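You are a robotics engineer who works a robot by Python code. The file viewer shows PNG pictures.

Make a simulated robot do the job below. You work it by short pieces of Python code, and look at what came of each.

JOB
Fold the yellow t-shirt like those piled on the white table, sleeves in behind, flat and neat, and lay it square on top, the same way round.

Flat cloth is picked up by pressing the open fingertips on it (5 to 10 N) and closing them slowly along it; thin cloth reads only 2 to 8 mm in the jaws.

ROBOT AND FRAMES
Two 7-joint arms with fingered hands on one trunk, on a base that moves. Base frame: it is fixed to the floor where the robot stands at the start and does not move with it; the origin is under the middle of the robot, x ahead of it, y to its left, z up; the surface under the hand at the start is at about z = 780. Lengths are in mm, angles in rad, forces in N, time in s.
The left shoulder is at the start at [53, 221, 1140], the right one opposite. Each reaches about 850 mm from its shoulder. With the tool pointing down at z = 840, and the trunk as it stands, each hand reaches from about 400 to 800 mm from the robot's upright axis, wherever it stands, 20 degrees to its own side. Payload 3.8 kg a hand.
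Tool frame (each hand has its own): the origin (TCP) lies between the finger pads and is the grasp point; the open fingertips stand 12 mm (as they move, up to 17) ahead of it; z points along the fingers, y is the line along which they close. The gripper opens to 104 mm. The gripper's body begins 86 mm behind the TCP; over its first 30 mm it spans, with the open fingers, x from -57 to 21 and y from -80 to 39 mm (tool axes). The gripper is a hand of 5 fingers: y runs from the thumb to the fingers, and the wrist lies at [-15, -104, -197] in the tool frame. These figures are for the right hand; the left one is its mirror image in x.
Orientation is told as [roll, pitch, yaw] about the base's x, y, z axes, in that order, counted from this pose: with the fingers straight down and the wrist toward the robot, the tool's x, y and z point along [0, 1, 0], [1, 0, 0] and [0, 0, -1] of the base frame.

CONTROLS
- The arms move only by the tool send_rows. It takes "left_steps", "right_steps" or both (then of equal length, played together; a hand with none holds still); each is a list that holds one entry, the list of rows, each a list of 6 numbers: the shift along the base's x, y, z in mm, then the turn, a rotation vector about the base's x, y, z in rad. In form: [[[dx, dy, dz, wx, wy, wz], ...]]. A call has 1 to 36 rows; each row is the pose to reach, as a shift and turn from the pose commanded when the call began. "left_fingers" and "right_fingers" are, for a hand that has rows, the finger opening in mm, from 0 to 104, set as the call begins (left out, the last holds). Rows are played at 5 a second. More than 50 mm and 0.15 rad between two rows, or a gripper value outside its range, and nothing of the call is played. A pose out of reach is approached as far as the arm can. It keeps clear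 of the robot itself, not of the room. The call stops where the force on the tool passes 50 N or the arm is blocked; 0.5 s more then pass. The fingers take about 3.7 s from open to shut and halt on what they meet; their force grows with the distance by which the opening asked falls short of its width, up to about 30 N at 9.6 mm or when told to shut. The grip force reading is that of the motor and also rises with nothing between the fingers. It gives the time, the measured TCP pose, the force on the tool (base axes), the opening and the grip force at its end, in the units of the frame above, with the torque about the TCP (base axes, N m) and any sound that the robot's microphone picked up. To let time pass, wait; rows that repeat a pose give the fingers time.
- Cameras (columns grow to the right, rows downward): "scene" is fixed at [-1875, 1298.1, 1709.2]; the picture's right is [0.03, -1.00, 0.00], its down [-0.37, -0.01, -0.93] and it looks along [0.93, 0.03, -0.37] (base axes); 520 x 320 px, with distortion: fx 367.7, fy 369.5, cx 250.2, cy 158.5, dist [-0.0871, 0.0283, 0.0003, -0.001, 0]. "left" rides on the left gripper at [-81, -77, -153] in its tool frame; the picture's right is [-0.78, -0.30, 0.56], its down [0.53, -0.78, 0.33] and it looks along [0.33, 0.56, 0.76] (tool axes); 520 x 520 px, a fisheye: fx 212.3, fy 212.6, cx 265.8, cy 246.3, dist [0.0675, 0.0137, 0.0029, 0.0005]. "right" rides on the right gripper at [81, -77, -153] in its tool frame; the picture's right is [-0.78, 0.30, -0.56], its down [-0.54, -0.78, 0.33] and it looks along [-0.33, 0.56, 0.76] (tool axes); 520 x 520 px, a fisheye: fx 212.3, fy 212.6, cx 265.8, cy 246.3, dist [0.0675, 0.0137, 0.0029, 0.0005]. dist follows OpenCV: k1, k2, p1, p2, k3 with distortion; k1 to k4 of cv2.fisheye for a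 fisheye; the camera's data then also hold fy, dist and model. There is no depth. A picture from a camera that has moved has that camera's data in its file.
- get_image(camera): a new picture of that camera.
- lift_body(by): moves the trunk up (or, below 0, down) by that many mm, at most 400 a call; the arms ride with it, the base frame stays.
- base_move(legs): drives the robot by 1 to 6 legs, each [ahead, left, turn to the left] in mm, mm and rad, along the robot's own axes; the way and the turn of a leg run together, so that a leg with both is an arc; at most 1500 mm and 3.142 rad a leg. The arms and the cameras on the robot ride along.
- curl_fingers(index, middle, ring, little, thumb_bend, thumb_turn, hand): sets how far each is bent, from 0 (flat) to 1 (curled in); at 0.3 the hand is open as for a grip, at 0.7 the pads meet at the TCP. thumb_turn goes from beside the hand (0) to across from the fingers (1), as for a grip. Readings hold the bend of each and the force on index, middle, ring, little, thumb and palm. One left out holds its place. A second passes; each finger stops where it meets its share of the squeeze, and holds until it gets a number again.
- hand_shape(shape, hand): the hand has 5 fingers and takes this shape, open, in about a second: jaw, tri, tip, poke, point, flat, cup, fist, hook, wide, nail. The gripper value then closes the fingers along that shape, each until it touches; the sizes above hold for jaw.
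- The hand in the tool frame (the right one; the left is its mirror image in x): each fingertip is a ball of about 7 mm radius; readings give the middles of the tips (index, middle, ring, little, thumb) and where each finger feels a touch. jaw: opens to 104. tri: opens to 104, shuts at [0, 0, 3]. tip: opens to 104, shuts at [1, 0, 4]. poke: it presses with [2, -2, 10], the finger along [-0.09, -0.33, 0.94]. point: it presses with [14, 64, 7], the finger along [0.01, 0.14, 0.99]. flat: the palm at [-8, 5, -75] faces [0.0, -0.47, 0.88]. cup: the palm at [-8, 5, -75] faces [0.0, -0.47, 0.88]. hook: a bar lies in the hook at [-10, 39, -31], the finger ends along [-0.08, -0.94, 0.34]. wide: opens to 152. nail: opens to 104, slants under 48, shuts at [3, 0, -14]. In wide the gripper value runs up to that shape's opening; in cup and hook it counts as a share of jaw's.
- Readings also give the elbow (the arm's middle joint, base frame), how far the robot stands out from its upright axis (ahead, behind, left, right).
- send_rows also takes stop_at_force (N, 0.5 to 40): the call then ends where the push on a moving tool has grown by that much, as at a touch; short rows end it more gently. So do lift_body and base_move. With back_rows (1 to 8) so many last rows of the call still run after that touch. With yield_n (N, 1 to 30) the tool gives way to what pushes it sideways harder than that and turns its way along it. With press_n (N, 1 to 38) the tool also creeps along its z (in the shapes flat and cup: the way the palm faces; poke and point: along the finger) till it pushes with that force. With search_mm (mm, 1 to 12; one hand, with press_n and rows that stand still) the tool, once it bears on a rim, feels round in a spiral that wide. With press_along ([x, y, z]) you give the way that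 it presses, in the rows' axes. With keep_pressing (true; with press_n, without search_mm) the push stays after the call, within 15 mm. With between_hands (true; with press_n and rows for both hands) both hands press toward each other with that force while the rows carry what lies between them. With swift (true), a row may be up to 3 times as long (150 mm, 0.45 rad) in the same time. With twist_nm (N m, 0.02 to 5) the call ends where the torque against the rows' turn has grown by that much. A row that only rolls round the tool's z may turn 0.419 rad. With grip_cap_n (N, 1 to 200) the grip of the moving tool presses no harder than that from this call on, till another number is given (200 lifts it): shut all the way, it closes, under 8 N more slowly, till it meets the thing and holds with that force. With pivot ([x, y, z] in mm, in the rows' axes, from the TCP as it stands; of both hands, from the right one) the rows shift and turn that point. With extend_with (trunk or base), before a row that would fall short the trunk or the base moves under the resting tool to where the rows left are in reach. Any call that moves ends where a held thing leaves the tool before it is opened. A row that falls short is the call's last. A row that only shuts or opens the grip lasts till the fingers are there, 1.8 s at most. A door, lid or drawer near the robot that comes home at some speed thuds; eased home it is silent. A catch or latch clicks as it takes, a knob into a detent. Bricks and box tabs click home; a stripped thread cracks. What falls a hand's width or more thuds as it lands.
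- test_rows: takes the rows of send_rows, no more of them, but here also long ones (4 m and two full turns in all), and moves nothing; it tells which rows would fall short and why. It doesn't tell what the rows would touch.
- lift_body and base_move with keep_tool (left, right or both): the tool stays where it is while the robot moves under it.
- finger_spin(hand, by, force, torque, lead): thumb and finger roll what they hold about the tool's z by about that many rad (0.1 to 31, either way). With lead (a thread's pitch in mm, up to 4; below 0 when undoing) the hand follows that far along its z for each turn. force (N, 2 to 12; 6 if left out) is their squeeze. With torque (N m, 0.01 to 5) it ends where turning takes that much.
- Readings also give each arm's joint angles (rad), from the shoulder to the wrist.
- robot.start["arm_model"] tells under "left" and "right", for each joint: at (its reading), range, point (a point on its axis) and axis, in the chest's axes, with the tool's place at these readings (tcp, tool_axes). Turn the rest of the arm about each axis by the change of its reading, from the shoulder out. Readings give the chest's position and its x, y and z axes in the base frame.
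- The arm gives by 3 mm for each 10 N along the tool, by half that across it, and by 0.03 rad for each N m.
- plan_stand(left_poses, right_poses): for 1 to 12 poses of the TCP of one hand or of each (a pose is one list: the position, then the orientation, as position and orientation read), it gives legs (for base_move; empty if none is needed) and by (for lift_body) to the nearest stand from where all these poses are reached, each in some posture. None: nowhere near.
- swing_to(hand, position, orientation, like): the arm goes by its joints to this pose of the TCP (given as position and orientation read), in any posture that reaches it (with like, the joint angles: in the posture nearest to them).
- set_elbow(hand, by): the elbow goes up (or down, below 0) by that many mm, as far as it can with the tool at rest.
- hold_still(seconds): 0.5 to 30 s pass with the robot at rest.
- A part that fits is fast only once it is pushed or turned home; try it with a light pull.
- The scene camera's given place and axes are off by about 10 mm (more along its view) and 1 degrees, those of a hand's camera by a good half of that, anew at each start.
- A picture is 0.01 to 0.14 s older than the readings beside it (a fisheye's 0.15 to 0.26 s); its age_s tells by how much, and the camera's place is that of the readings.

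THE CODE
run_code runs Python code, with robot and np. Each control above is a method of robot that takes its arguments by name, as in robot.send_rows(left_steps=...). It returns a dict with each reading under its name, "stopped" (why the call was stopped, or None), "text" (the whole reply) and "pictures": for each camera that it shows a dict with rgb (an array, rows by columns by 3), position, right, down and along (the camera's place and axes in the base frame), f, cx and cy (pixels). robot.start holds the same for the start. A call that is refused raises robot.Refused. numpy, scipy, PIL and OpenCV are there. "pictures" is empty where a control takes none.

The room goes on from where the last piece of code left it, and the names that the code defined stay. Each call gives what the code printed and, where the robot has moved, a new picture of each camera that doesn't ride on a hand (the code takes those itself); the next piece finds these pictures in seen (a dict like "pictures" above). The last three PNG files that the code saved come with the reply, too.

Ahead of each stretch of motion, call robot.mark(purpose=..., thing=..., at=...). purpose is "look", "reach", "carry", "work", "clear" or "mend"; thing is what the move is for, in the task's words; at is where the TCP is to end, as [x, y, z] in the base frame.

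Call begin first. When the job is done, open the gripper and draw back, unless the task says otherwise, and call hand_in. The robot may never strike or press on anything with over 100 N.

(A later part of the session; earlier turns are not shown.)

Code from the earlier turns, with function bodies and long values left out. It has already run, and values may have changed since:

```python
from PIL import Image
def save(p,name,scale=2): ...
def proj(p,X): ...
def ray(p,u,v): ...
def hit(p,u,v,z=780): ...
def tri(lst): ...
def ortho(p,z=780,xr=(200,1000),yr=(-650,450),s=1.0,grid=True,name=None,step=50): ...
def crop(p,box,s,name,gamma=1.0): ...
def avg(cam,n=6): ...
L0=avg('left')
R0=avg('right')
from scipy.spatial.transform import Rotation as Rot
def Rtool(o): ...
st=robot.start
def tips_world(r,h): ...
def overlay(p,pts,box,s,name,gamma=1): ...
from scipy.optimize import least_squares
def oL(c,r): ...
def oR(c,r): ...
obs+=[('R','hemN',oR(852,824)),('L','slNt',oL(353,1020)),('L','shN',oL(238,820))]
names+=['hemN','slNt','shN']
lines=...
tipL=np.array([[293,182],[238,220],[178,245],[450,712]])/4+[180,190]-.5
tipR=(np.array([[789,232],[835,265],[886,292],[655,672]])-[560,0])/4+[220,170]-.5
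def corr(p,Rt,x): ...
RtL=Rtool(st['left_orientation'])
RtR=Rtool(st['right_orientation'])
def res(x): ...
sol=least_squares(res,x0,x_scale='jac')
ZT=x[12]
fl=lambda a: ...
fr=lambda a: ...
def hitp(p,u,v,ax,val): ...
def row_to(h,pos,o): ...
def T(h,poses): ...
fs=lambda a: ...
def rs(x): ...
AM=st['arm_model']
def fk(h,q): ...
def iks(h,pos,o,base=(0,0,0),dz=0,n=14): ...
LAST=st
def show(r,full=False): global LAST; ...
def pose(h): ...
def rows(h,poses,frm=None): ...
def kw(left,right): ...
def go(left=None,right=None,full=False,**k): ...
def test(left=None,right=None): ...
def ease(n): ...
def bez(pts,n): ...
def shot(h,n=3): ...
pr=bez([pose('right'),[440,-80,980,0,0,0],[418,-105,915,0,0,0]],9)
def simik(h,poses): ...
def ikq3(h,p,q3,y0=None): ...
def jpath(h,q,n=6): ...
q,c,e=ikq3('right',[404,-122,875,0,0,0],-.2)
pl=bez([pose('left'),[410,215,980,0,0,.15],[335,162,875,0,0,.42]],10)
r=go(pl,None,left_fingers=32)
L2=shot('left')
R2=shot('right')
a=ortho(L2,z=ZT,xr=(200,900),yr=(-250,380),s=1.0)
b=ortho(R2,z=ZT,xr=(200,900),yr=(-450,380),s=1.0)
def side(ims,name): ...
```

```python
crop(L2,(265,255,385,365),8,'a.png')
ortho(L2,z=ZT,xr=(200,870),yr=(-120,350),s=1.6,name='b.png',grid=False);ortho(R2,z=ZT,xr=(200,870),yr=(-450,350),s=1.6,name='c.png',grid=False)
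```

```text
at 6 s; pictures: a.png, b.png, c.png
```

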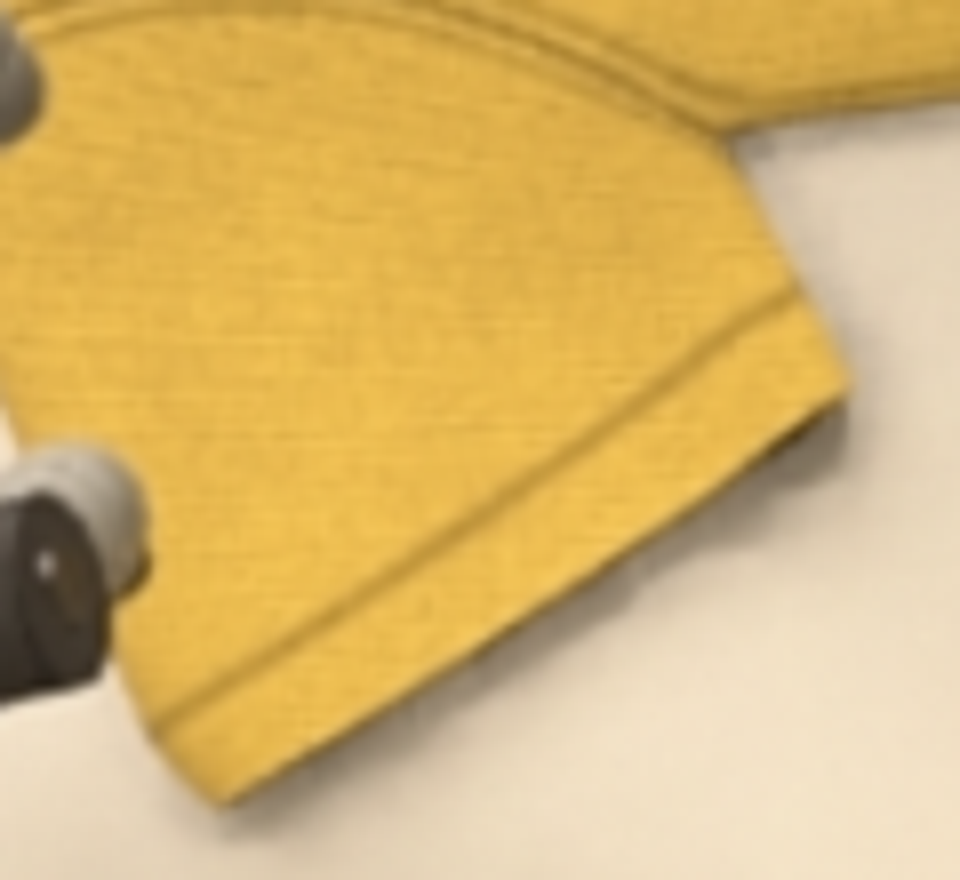

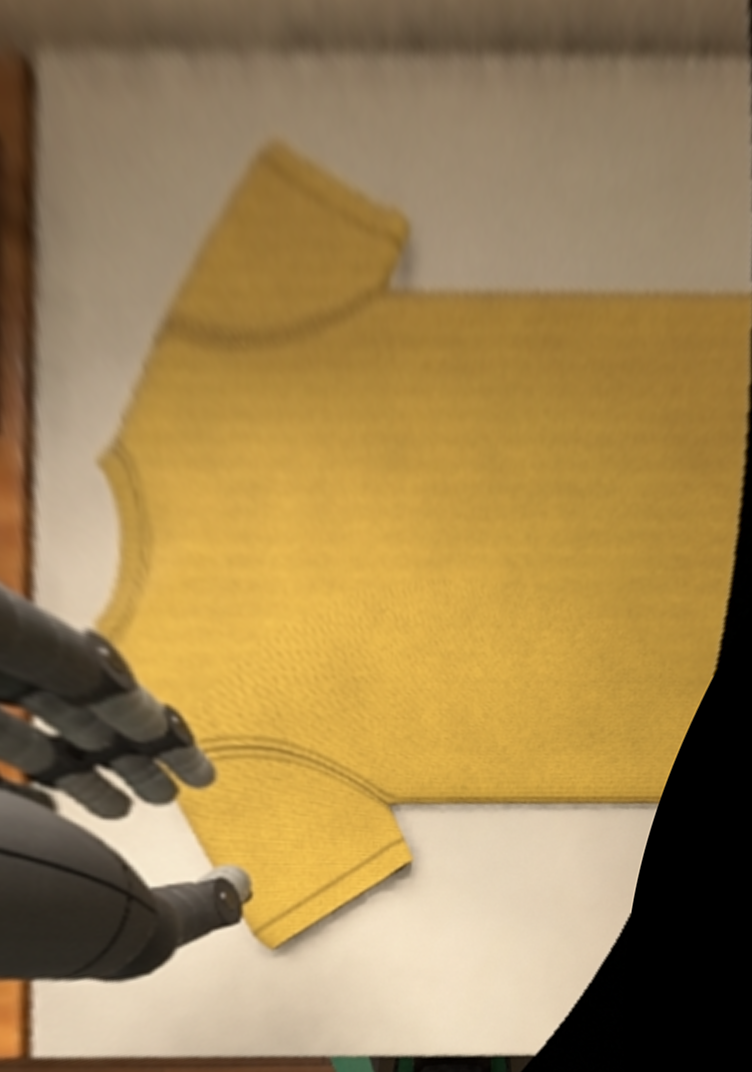

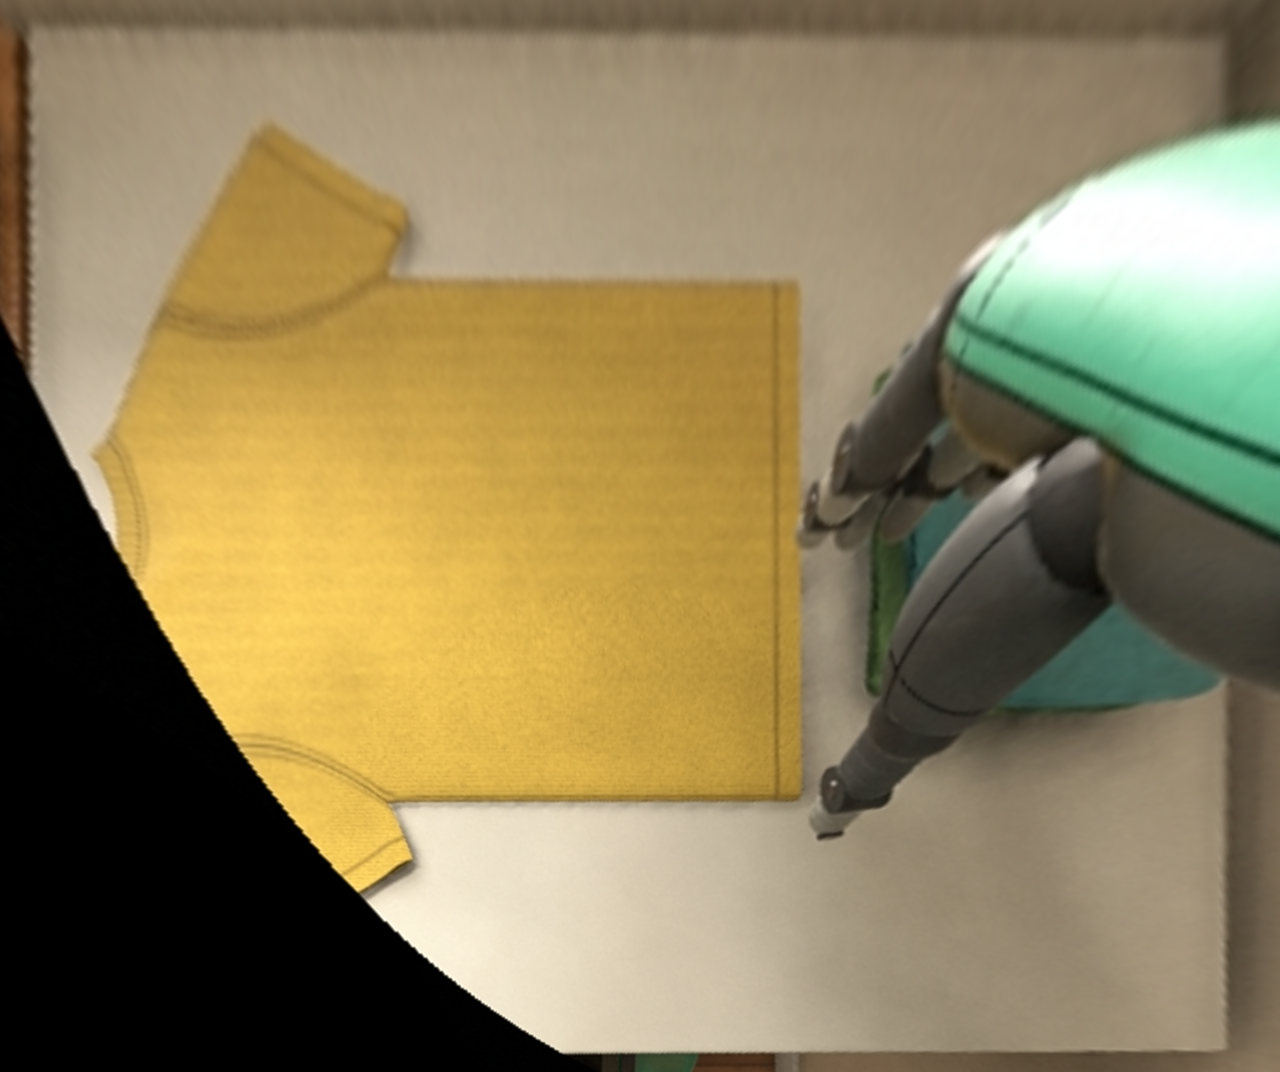

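```python
oL2=lambda c,r:proj(L2,[870-r/1.6,350-c/1.6,ZT]);oR2=lambda c,r:proj(R2,[870-r/1.6,350-c/1.6,ZT])
obs2=obs+[('L2','slFt',oL2(274,140)),('L2','pitF',oL2(388,292)),('L2','neckF',oL2(98,460)),('L2','pitN',oL2(392,803)),('L2','slNt',oL2(274,950)),('L2','shF',oL2(166,323)),
('R2','slFt',oR2(268,123)),('R2','pitF',oR2(388,279)),('R2','neckF',oR2(94,453)),('R2','pitN',oR2(393,802)),('R2','hemF',oR2(798,281)),('R2','hemN',oR2(802,800))]
obs2=[o for o in obs2 if o[1] not in('slFl','slNl')]
lines2={k:list(v) for k,v in lines.items()}
lines2['far']+=[('R2',oR2(100,28)),('R2',oR2(1150,36))];lines2['left']+=[('L2',oL2(35,100)),('L2',oL2(31,1040))]
lines2['near']+=[('L2',oL2(40,1057)),('L2',oL2(520,1056)),('R2',oR2(580,1053)),('R2',oR2(1220,1050))];lines2['right']+=[('R2',oR2(1227,1040)),('R2',oR2(1228,100))]
def res2(x):
    e=x[-12:];x=x[:-12]
    C={'L':corr(L0,RtL,x[:6]),'R':corr(R0,RtR,x[6:12]),'L2':corr(corr(L2['raw'],L2['Rt'],x[:6]),np.eye(3),e[:6]),'R2':corr(corr(R2['raw'],R2['Rt'],x[6:12]),np.eye(3),e[6:])}
    z=x[12];th=x[13];ed=x[14:18];dt=x[18:21];df=x[21:24];sy=x[24:26];X=x[26:].reshape(-1,2)
    r=[]
    for c,n,uv in obs2: r+=list((proj(C[c],[*X[names.index(n)],z+3])-uv)/0.6)
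    ex=np.array([np.cos(th),np.sin(th)]);ey=np.array([-ex[1],ex[0]])
    for i,(k,ee) in enumerate([('far',ex),('left',ey),('near',ex),('right',ey)]):
        for c,uv in lines2[k]: r.append((hit(C[c],*uv,z)[:2]@ee-ed[i])/(3 if k=='far' else 1.5))
    for c,h,tp,Rt,m in(('L','left',tipL,RtL,[-1,1,1]),('R','right',tipR,RtR,[1,1,1])):
        W=tips_world(st,h)[[0,1,2,4]].copy();W[3]+=Rt@(dt*m);W[:3]+=Rt@(df*m)
        r+=list(((proj(C[c],W)-tp)/1.2).ravel())
    r+=list(dt/3)+list(df/1.5)
    sx=np.array([np.cos(sy[0]),np.sin(sy[0])]);syv=np.array([-sx[1],sx[0]])
    for a,b in(('hemF','hemN'),('slFt','slNt'),('slFl','slNl'),('pitF','pitN'),('neckF','neckN'),('shF','shN')):
        A=X[names.index(a)];B=X[names.index(b)]
        r+=[((A+B)@sx/2-sy[1])/1.5,((A-B)@syv)/2.5]
    r+=list((X[2]-[740,94])/10)+list((X[7]-[334,92])/10)
    r+=list(x[:3]/8)+list(x[3:6]/.01)+list(x[6:9]/8)+list(x[9:12]/.01)+[(z-780)/8]+list(e/([2,2,2,.004,.004,.004]*2))
    return np.array(r)
s2=least_squares(res2,np.r_[sol.x,np.zeros(12)],x_scale='jac');x=s2.x
print(s2.cost,x[:6],x[6:12],x[12:26],x[-12:])
for n,v in zip(names,x[26:-12].reshape(-1,2)):print(n,v.round(1))
CAL={'left':x[:6].copy(),'right':x[6:12].copy()};ZT=x[12]
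L2c=corr(L2['raw'],L2['Rt'],CAL['left']);R2c=corr(R2['raw'],R2['Rt'],CAL['right'])
print([hit(L2c,*oL2(*a),ZT+3).round(1) for a in[(274,950),(412,860),(392,803)]],hit(R2c,*oR2(802,800),ZT+3))
```

```text
22.381923277024626 [ 5.395 16.089 15.521  0.012 -0.003 -0.013] [ -0.38  -11.247  -7.523  -0.004   0.001   0.02 ] [ 778.966    0.002  866.198  337.307  210.105 -432.916   -0.012   -0.547    0.634   -1.072   -0.247   -0.474    0.001  538.726] [ 1.755 -0.143  0.72  -0.002 -0.005  0.001  1.757  1.079  0.478 -0.001  0.001 -0.   ]
hemF [ 703.9 -152.5]
slFt [799.4 182.8]
slFl [741.5  93.3]
pitF [703.9 108.5]
neckF [592.  294.8]
neckN [485.7 295.5]
pitN [372.3 106.6]
slNl [335.5  92.7]
shF [680.3 252.3]
hemN [ 372.9 -153.8]
slNt [278.1 181.6]
shN [396.8 251.8]
[array([276.8, 178.2, 782. ]), array([331.9,  93.3, 782. ]), array([366.9, 105.5, 782. ])] [ 369.534 -151.203  781.966]
at 6 s; pictures: none, as the robot has not moved
```

```python
gl=np.array([324,156,798,0,0,.48]);gr=np.array([397.5,-126,798,0,0,0])
robot.mark(purpose='reach',thing='yellow t-shirt, near sleeve and hem corner',at=[324,156,793])
pl=bez([pose('left'),gl+[0,0,30,0,0,0],gl],11);pr=bez([pose('right'),gr+[0,0,30,0,0,0],gr],11)
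test(pl,pr)
r=go(pl,pr,right_fingers=32)
if r['stopped'] is None and r['right_elbow'][1]>-355:
    z=[[[0.]*6]*4]
    r=show(robot.send_rows(left_steps=z,right_steps=z,press_n=7),True)
La=shot('left');Ra=shot('right')
side([crop(La,(180,190,400,410),3,'a.png'),crop(Ra,(150,190,370,410),3,'a.png')],'a.png')
```

```text
every row is in reach
t 8.9 stopped None base [-24.4, 71.3, 0.003] out [490.0, 380.0, 440.0, 470.0] chest [-11.7, 69.7, 1145.1] [0.9888, 0.0001, -0.1492]
left [324.3, 155.9, 798.8] [-0.004, 0.002, 0.48] F [0.2, 0.2, 0.0] w 33.0 gf 0.1 ff [0.0, 0.0, 0.0, 0.1, 0.0, 0.0] 
    q [1.225, 0.674, -1.684, 2.347, 0.449, -1.902, 2.094] elbow [243.1, 450.1, 1019.0]
right [397.8, -126.2, 797.6] [0.0, -0.003, -0.007] F [0.3, 0.1, 0.6] w 31.2 gf 0.0 ff [0.0, 0.1, 0.1, 0.0, 0.0, 0.0] 
    q [0.061, 0.656, -0.288, 2.327, 0.244, -1.412, 0.637] elbow [35.3, -323.2, 901.0]
t 10.0 stopped None base [-24.4, 71.3, 0.003] out [480.0, 380.0, 440.0, 470.0] chest [-12.7, 69.8, 1145.2] [0.989, 0.0, -0.1481]
left [325.0, 156.1, 793.5] [-0.005, 0.0, 0.48] F [0.3, 0.5, 6.8] w 33.6 gf 0.1 ff [0.0, 0.0, 0.0, 0.0, 0.0, 0.2] 
    q [1.215, 0.672, -1.693, 2.334, 0.433, -1.89, 2.094] elbow [242.1, 450.1, 1016.9]
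right [397.4, -125.8, 790.1] [0.0, -0.007, -0.007] F [0.7, -0.4, 5.6] w 31.3 gf 0.0 ff [0.1, 0.1, 0.0, 0.0, 0.1, 0.0] 
    q [0.047, 0.654, -0.295, 2.313, 0.227, -1.382, 0.639] elbow [31.0, -322.0, 901.0]
clock: 10.0
left_position: [325.0, 156.1, 793.5]
left_orientation: [-0.005, 0.0, 0.48]
left_wrist_force: [0.3, 0.5, 6.8]
left_mean force: [0.26, 0.27, 2.8]
left_wrist_torque: [-0.05, 0.08, 0.02]
left_gripper_width: 33.6
left_finger_force: 0.1
left_shape: jaw
left_bend: [0.58, 0.58, 0.58, 0.57, 0.57, 1.0]
left_finger forces: [0.0, 0.0, 0.0, 0.0, 0.0, 0.2]
left_fingertips: [[-5.7, 23.4, 3.9], [11.5, 22.2, 3.9], [27.3, 24.6, 0.5], [42.7, 25.4, -12.0], [0.1, -24.2, 2.6]]
left_joint angles: [1.215, 0.672, -1.693, 2.334, 0.433, -1.89, 2.094]
left_elbow: [242.1, 450.1, 1016.9]
right_position: [397.4, -125.8, 790.1]
right_orientation: [0.0, -0.007, -0.007]
right_wrist_force: [0.7, -0.4, 5.6]
right_mean force: [0.23, -0.05, 1.63]
right_wrist_torque: [-0.01, 0.0, 0.0]
right_gripper_width: 31.3
right_finger_force: 0.0
right_shape: jaw
right_bend: [0.58, 0.58, 0.57, 0.58, 0.58, 1.0]
right_finger forces: [0.1, 0.1, 0.0, 0.0, 0.1, 0.0]
right_fingertips: [[6.0, 23.1, 3.9], [-11.3, 22.4, 3.8], [-27.4, 24.3, 0.0], [-43.6, 25.7, -12.5], [-0.2, -24.3, 3.0]]
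right_joint angles: [0.047, 0.654, -0.295, 2.313, 0.227, -1.382, 0.639]
right_elbow: [31.0, -322.0, 901.0]
left joints allow a turn about the tool's z of: [1.745, -0.698]
right joints allow a turn about the tool's z of: [1.396, -4.014]
trunk travel left (down, up): [-218.0, 238.0]
robot x, y, heading: [-24.4, 71.3, 0.003]
stands out: [480.0, 380.0, 440.0, 470.0]
chest position: [-12.7, 69.8, 1145.2]
chest axes: [[0.989, 0.0, -0.1481], [-0.0001, 1.0, -0.0001], [0.1481, 0.0001, 0.989]]
at 10 s; pictures: scene, a.png
```

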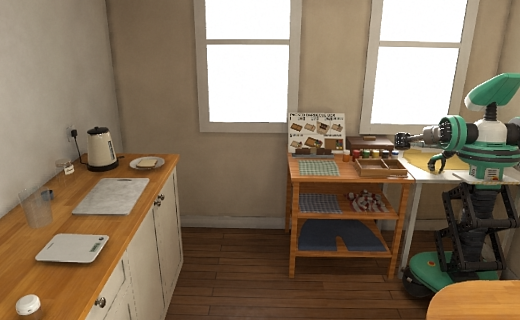

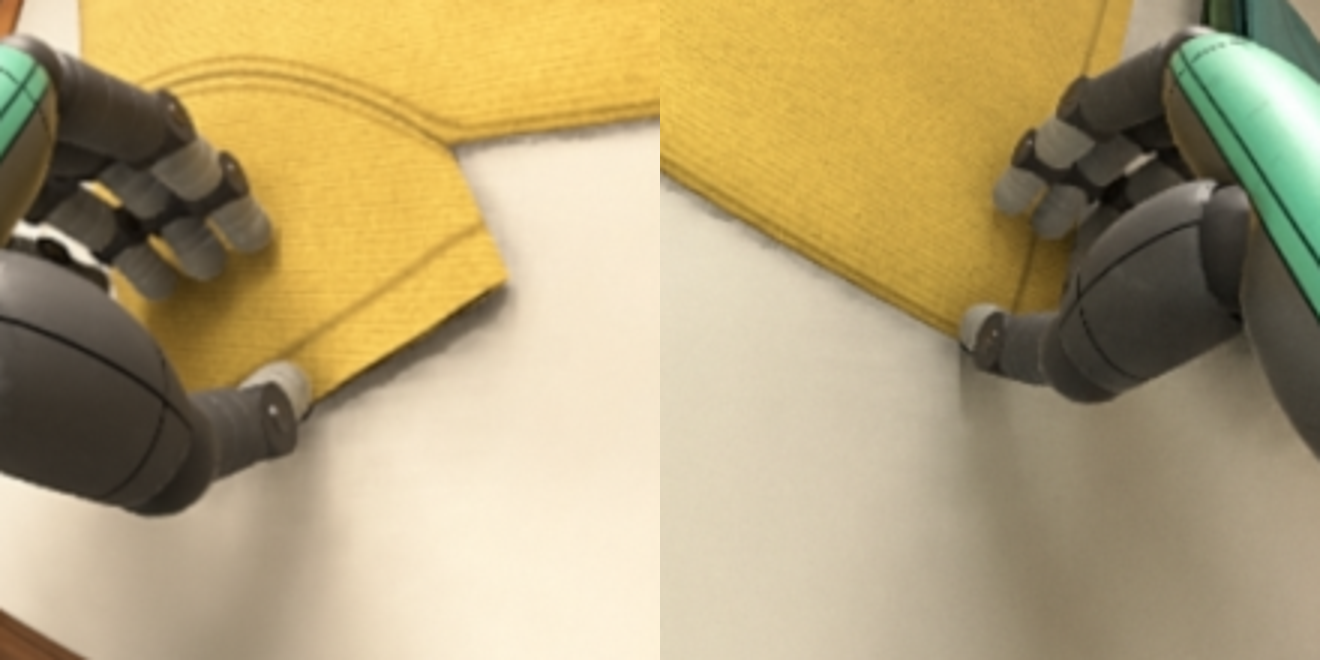

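```python
robot.mark(purpose='work',thing='yellow t-shirt, pinch near sleeve and hem corner',at=[336,162,793])
def pinch_rows(d,n=5,extra=3):
    return [[[float(d[0]*min(i+1,n)/n),float(d[1]*min(i+1,n)/n),0,0,0,0] for i in range(n+extra)]]
r=show(robot.send_rows(left_steps=pinch_rows(13*np.array([np.cos(.48),np.sin(.48)])),right_steps=pinch_rows([13,0]),press_n=7,left_fingers=0,right_fingers=0))
print(r['left_fingertips'],r['right_fingertips'])
def both(name='a.png',s=3):
    global La,Ra
    La=shot('left');Ra=shot('right')
    side([crop(La,(180,190,400,410),s,name),crop(Ra,(150,190,370,410),s,name)],name)
both()
```

```text
t 12.1 stopped None base [-24.4, 71.3, 0.003] out [480.0, 380.0, 440.0, 460.0] chest [-12.3, 70.1, 1145.0] [0.9889, 0.0001, -0.1485]
left [337.0, 161.9, 793.8] [-0.005, -0.001, 0.48] F [1.9, 1.2, 7.6] w 0.0 gf 21.2 ff [0.0, 0.0, 0.0, 0.0, 0.0, 0.0] 
    q [1.225, 0.696, -1.677, 2.318, 0.44, -1.859, 2.066] elbow [239.9, 456.1, 1021.0]
right [410.4, -125.7, 790.3] [0.002, -0.007, -0.005] F [-0.5, 0.4, 6.0] w 0.0 gf 30.0 ff [0.1, 0.1, 0.1, 0.0, 0.0, 0.0] 
    q [0.094, 0.639, -0.305, 2.271, 0.241, -1.386, 0.623] elbow [43.1, -318.1, 897.8]
[[-6.1, 3.0, 4.0], [11.0, 3.4, 3.3], [26.7, -0.6, 0.7], [41.8, 1.8, -12.0], [0.6, -12.1, 3.5]] [[5.7, 4.3, 4.2], [-11.9, 2.6, 3.8], [-27.1, -0.3, 1.2], [-42.4, 0.7, -12.4], [-0.2, -7.1, 4.3]]
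at 13 s; pictures: scene, a.png
```

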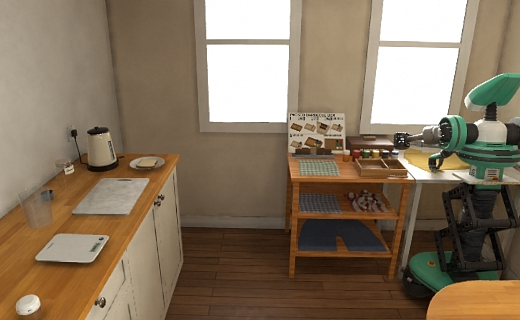

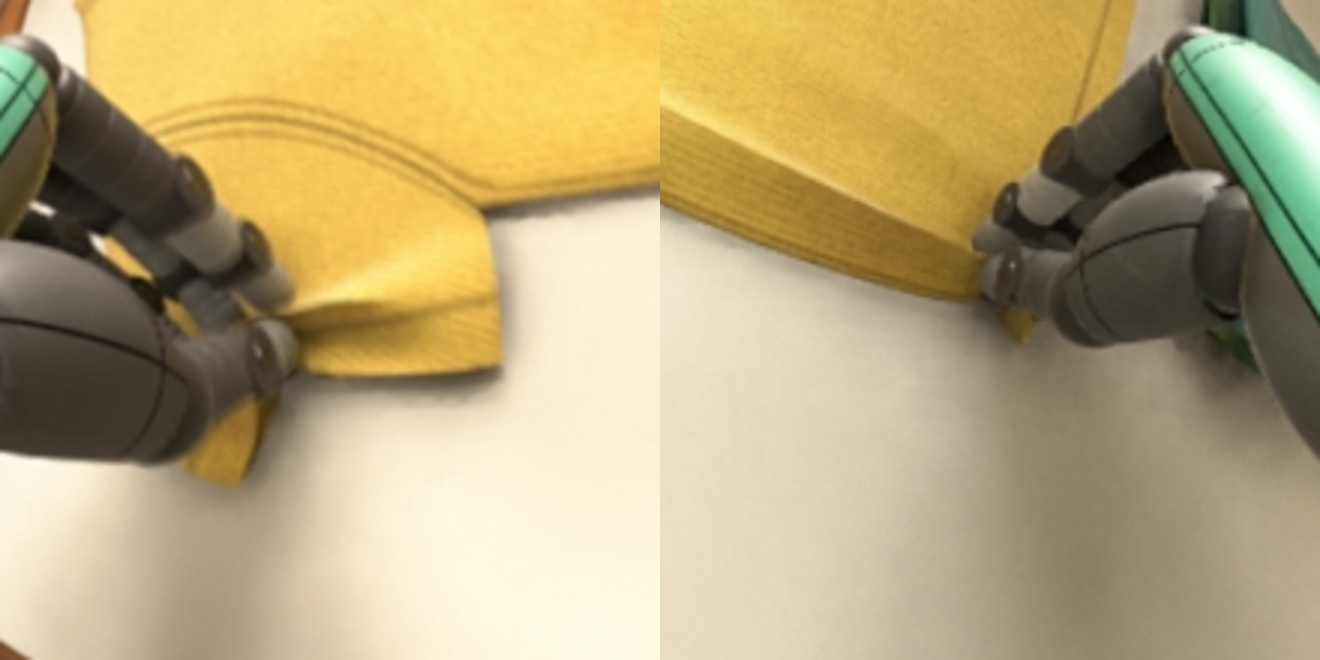

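```python
def arc(p0,p1,h,ts,opow=1.0):
    p0=np.array(p0,float);p1=np.array(p1,float);out=[]
    for t in ts:
        s=.5*(1-np.cos(np.pi*t))*.6+.4*t
        p=p0+(p1-p0)*s;p[3:]=p0[3:]+(p1[3:]-p0[3:])*t**opow;p[2]+=h*np.sin(np.pi*t);out.append(p)
    return out
A0l=pose('left').copy();A0r=pose('right').copy()
A1l=np.array([556,162,810,0,.4,-.4]);A1r=np.array([484,-126,806,0,.45,0])
ts=np.linspace(0,1,17)[1:]
al=arc(A0l,A1l,82,ts);ar=arc(A0r,A1r,32,ts)
test(al,ar)
robot.mark(purpose='work',thing='yellow t-shirt, fold near side and sleeve in',at=list(A1l[:3]))
r=go(al[:7],ar[:7])
La=shot('left');Ra=shot('right');save(La,'a.png');save(Ra,'b.png')
```

```text
every row is in reach
t 15.7 stopped None base [-24.4, 71.3, 0.003] out [530.0, 380.0, 470.0, 440.0] chest [-11.0, 69.6, 1144.3] [0.9886, 0.0001, -0.1504]
left [427.3, 161.9, 878.1] [0.002, 0.181, 0.103] F [0.2, -0.2, 0.1] w 0.0 gf 30.0 ff [0.0, 0.0, 0.0, 0.0, 0.0, 0.0] 
    q [1.44, 0.794, -1.428, 2.122, 0.915, -1.548, 1.403] elbow [245.9, 479.0, 1080.0]
right [441.7, -125.9, 825.5] [-0.005, 0.199, -0.004] F [-0.1, 0.2, 0.3] w 0.0 gf 29.7 ff [0.1, 0.1, 0.0, 0.0, 0.1, 0.1] 
    q [0.422, 0.552, -0.337, 2.091, 0.442, -1.698, 0.534] elbow [123.0, -296.0, 902.2]
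at 16 s; pictures: scene, a.png, b.png
```

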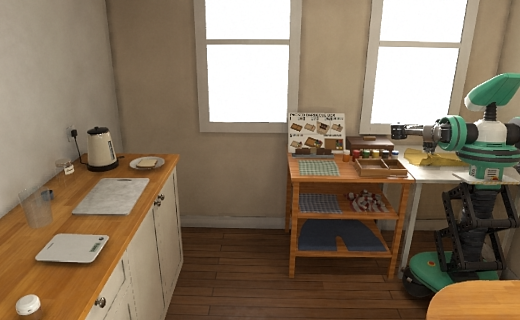

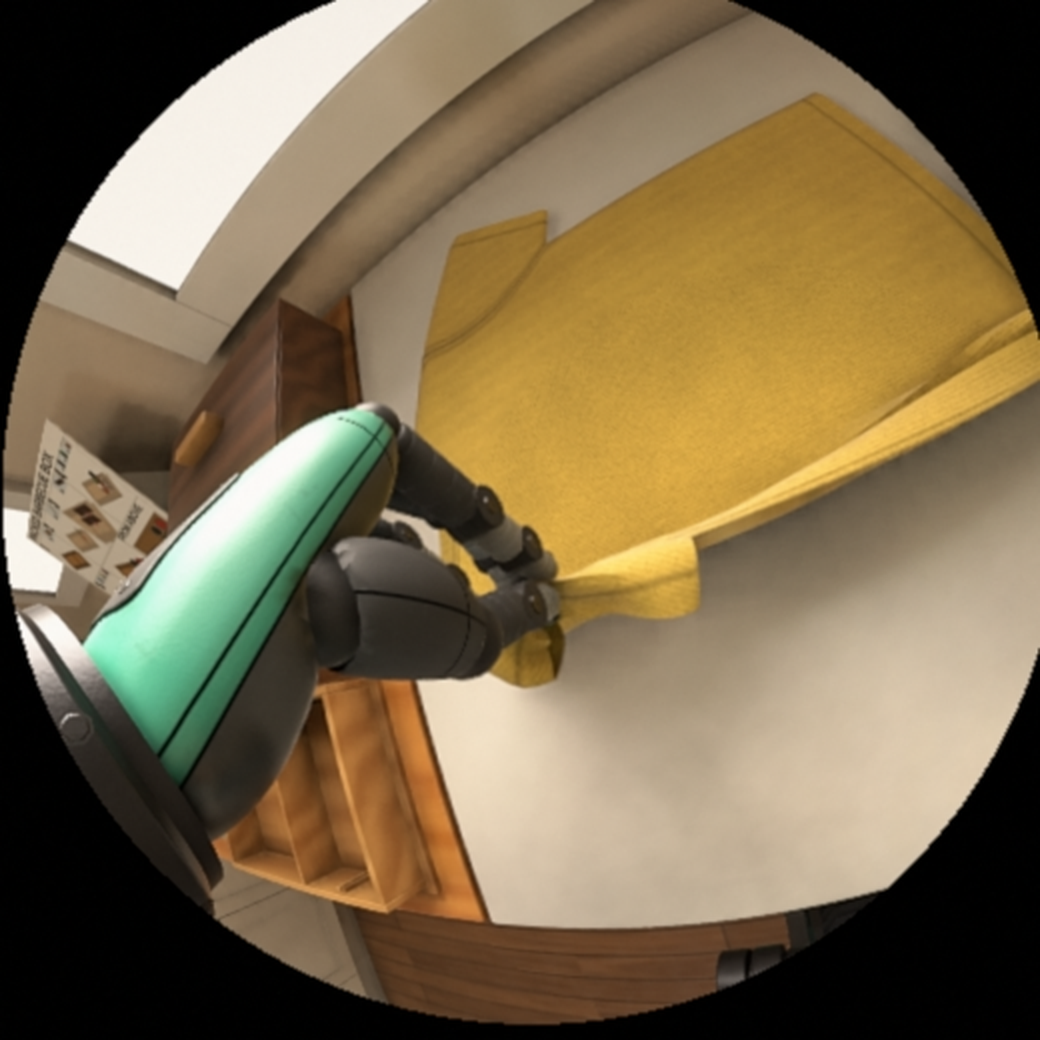

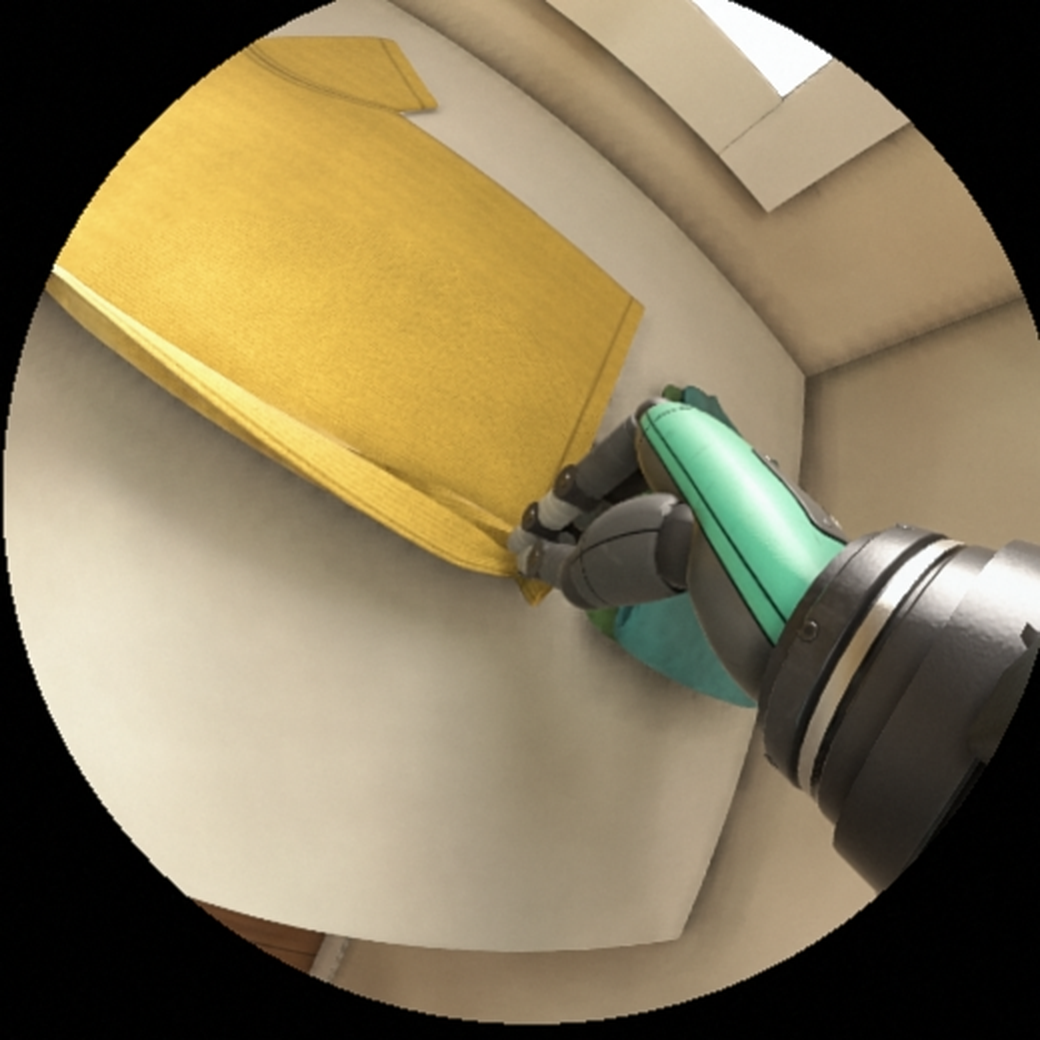

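```python
r=go(al[7:],ar[7:])
def look(z=None,xr=(330,830),yr=(-220,340),s=1.3,raw=True):
    global La,Ra
    La=shot('left');Ra=shot('right');z=ZT+5 if z is None else z
    if raw:save(La,'a.png');save(Ra,'b.png')
    side([ortho(La,z=z,xr=xr,yr=yr,s=s),ortho(Ra,z=z,xr=xr,yr=yr,s=s)],'c.png')
look()
```

```text
t 18.6 stopped None base [-24.4, 71.3, 0.003] out [660.0, 380.0, 400.0, 410.0] chest [-11.5, 69.6, 1145.1] [0.9888, 0.0001, -0.1493]
left [556.0, 162.0, 809.7] [0.002, 0.398, -0.403] F [-0.3, -0.3, 0.4] w 0.0 gf 30.3 ff [0.1, 0.0, 0.0, 0.0, 0.0, 0.0] 
    q [1.424, 0.457, -1.426, 1.253, 1.218, -1.269, 0.398] elbow [292.2, 394.1, 1063.1]
right [484.4, -126.0, 805.8] [0.004, 0.445, 0.0] F [-0.3, 0.6, 0.6] w 0.0 gf 29.8 ff [0.1, 0.1, 0.1, 0.0, 0.1, 0.1] 
    q [0.681, 0.429, -0.408, 1.672, 0.531, -1.798, 0.428] elbow [188.0, -262.0, 920.0]
at 19 s; pictures: scene, a.png, b.png, c.png
```

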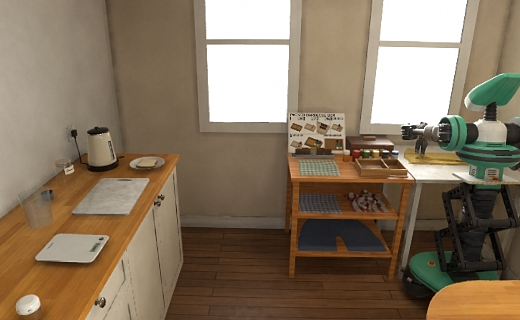

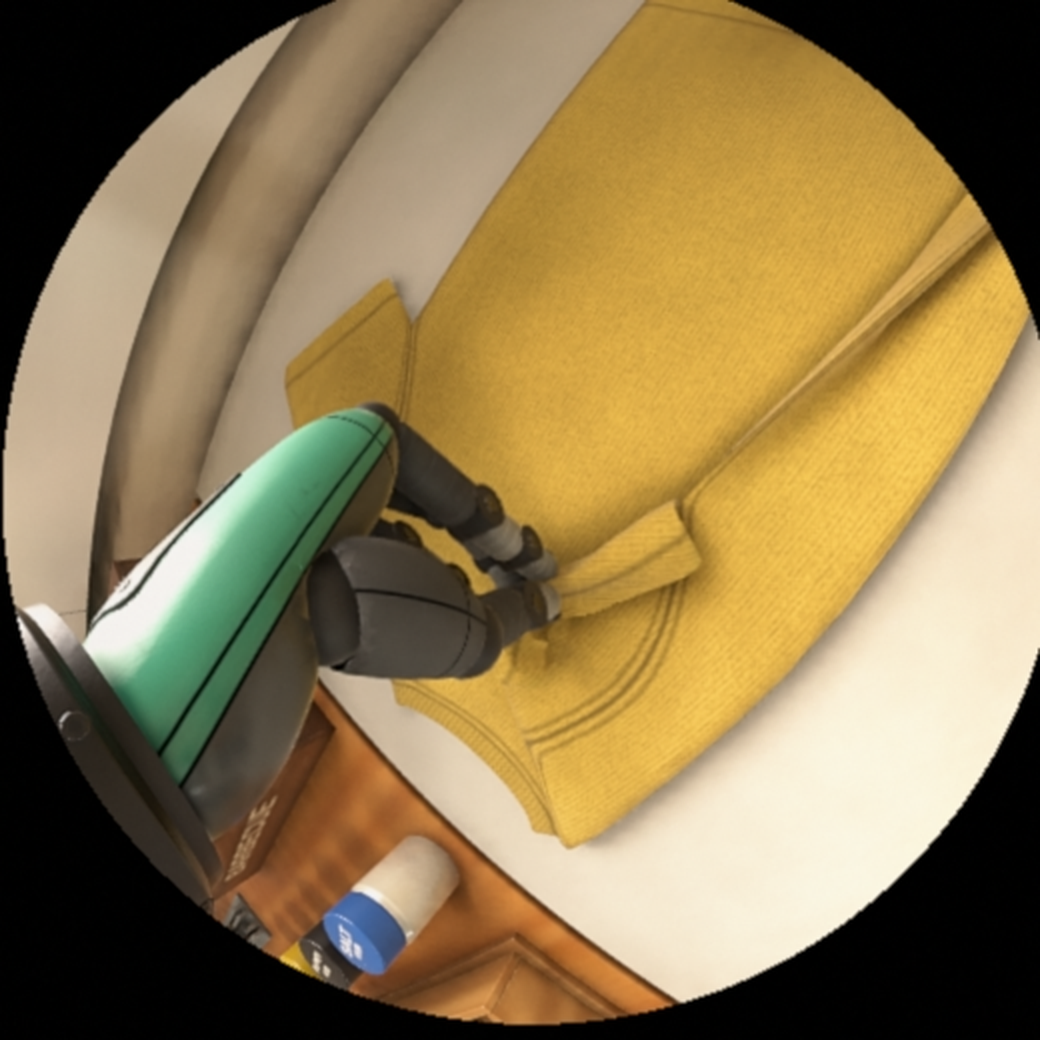

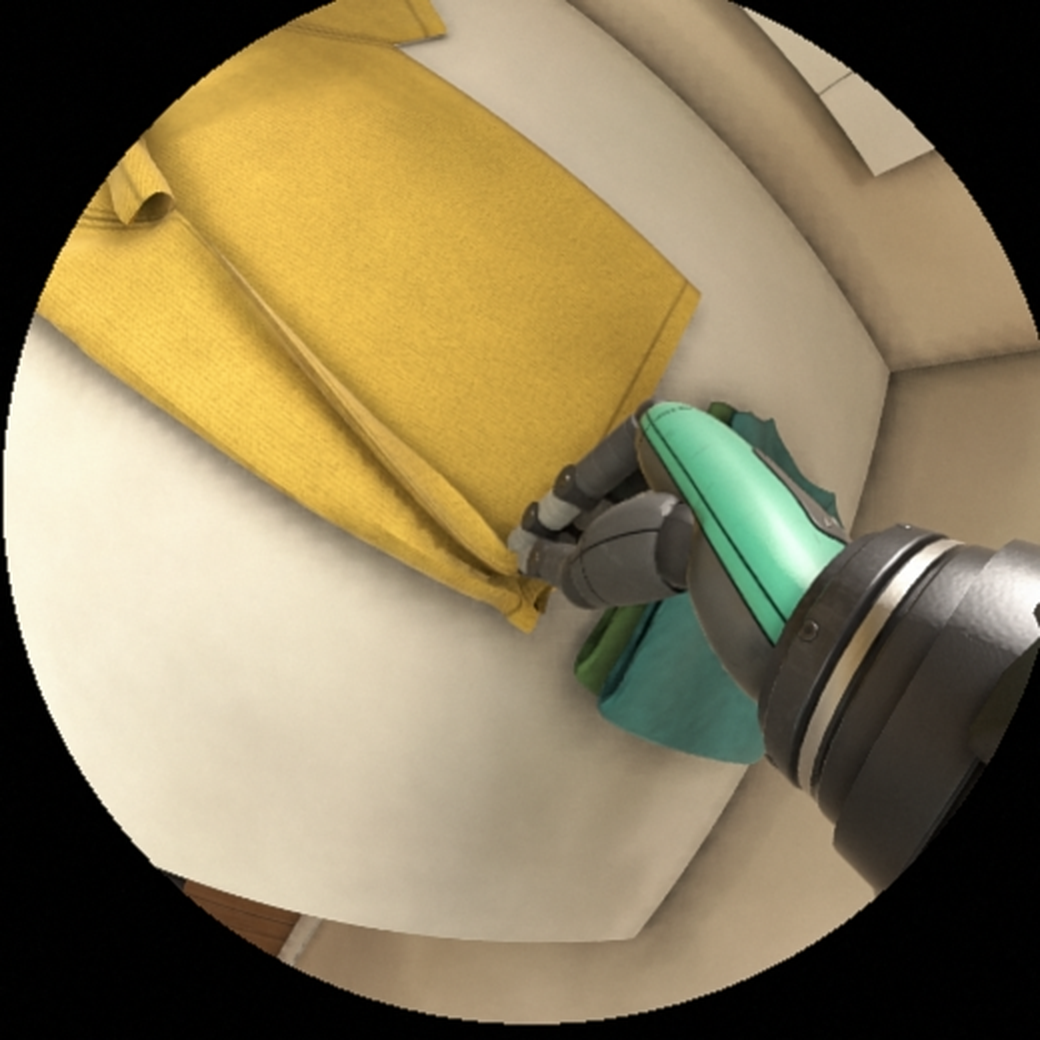

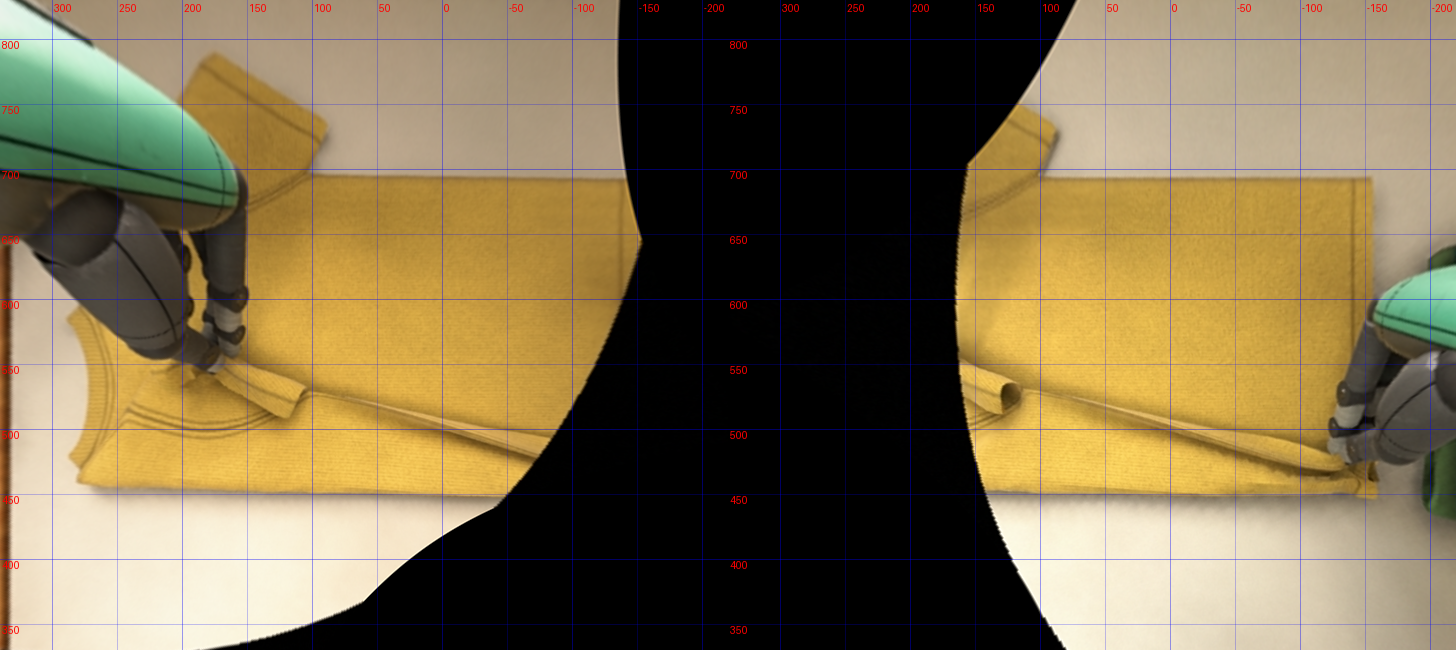

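```python
robot.mark(purpose='work',thing='yellow t-shirt, lay near flap down',at=[539,162,808])
r=go(bez([pose('left'),[538,162,808,0,.42,-.4]],3),bez([pose('right'),[479,-126,806,0,.48,0]],3))
robot.mark(purpose='clear',thing='yellow t-shirt, near flap',at=[540,162,812])
r=go(bez([pose('left'),pose('left')+[2,0,4,0,0,0]],5),bez([pose('right'),pose('right')+[2,0,4,0,0,0]],5),left_fingers=30,right_fingers=30)
look()
```

```text
t 19.8 stopped None base [-24.4, 71.3, 0.003] out [640.0, 380.0, 410.0, 400.0] chest [-11.3, 69.5, 1145.1] [0.9888, 0.0001, -0.1495]
left [537.7, 161.6, 807.3] [-0.003, 0.424, -0.402] F [-0.3, 0.1, 0.2] w 0.0 gf 29.8 ff [0.0, 0.0, 0.0, 0.0, 0.1, 0.0] 
    q [1.412, 0.489, -1.426, 1.323, 1.216, -1.299, 0.44] elbow [288.0, 402.0, 1060.9]
right [479.1, -126.1, 806.2] [0.005, 0.48, 0.001] F [0.5, 0.3, 0.6] w 0.0 gf 30.2 ff [0.0, 0.1, 0.0, 0.0, 0.1, 0.1] 
    q [0.689, 0.426, -0.408, 1.66, 0.545, -1.829, 0.426] elbow [190.0, -261.2, 920.9]
t 21.9 stopped None base [-24.4, 71.3, 0.003] out [650.0, 380.0, 400.0, 400.0] chest [-11.3, 69.6, 1145.2] [0.9888, 0.0001, -0.1493]
left [539.5, 162.2, 811.8] [-0.002, 0.424, -0.403] F [-0.2, -0.2, -0.5] w 32.2 gf 0.0 ff [0.1, 0.0, 0.0, 0.1, 0.0, 0.0] 
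    q [1.433, 0.487, -1.445, 1.318, 1.236, -1.295, 0.438] elbow [289.0, 402.1, 1065.9]
right [480.2, -126.1, 810.4] [0.003, 0.48, 0.0] F [0.2, 0.1, 0.1] w 31.6 gf 0.0 ff [0.0, 0.0, 0.0, 0.1, 0.0, 0.0] 
    q [0.698, 0.424, -0.408, 1.66, 0.546, -1.838, 0.426] elbow [192.0, -261.0, 922.0]
at 22 s; pictures: scene, a.png, b.png, c.png
```

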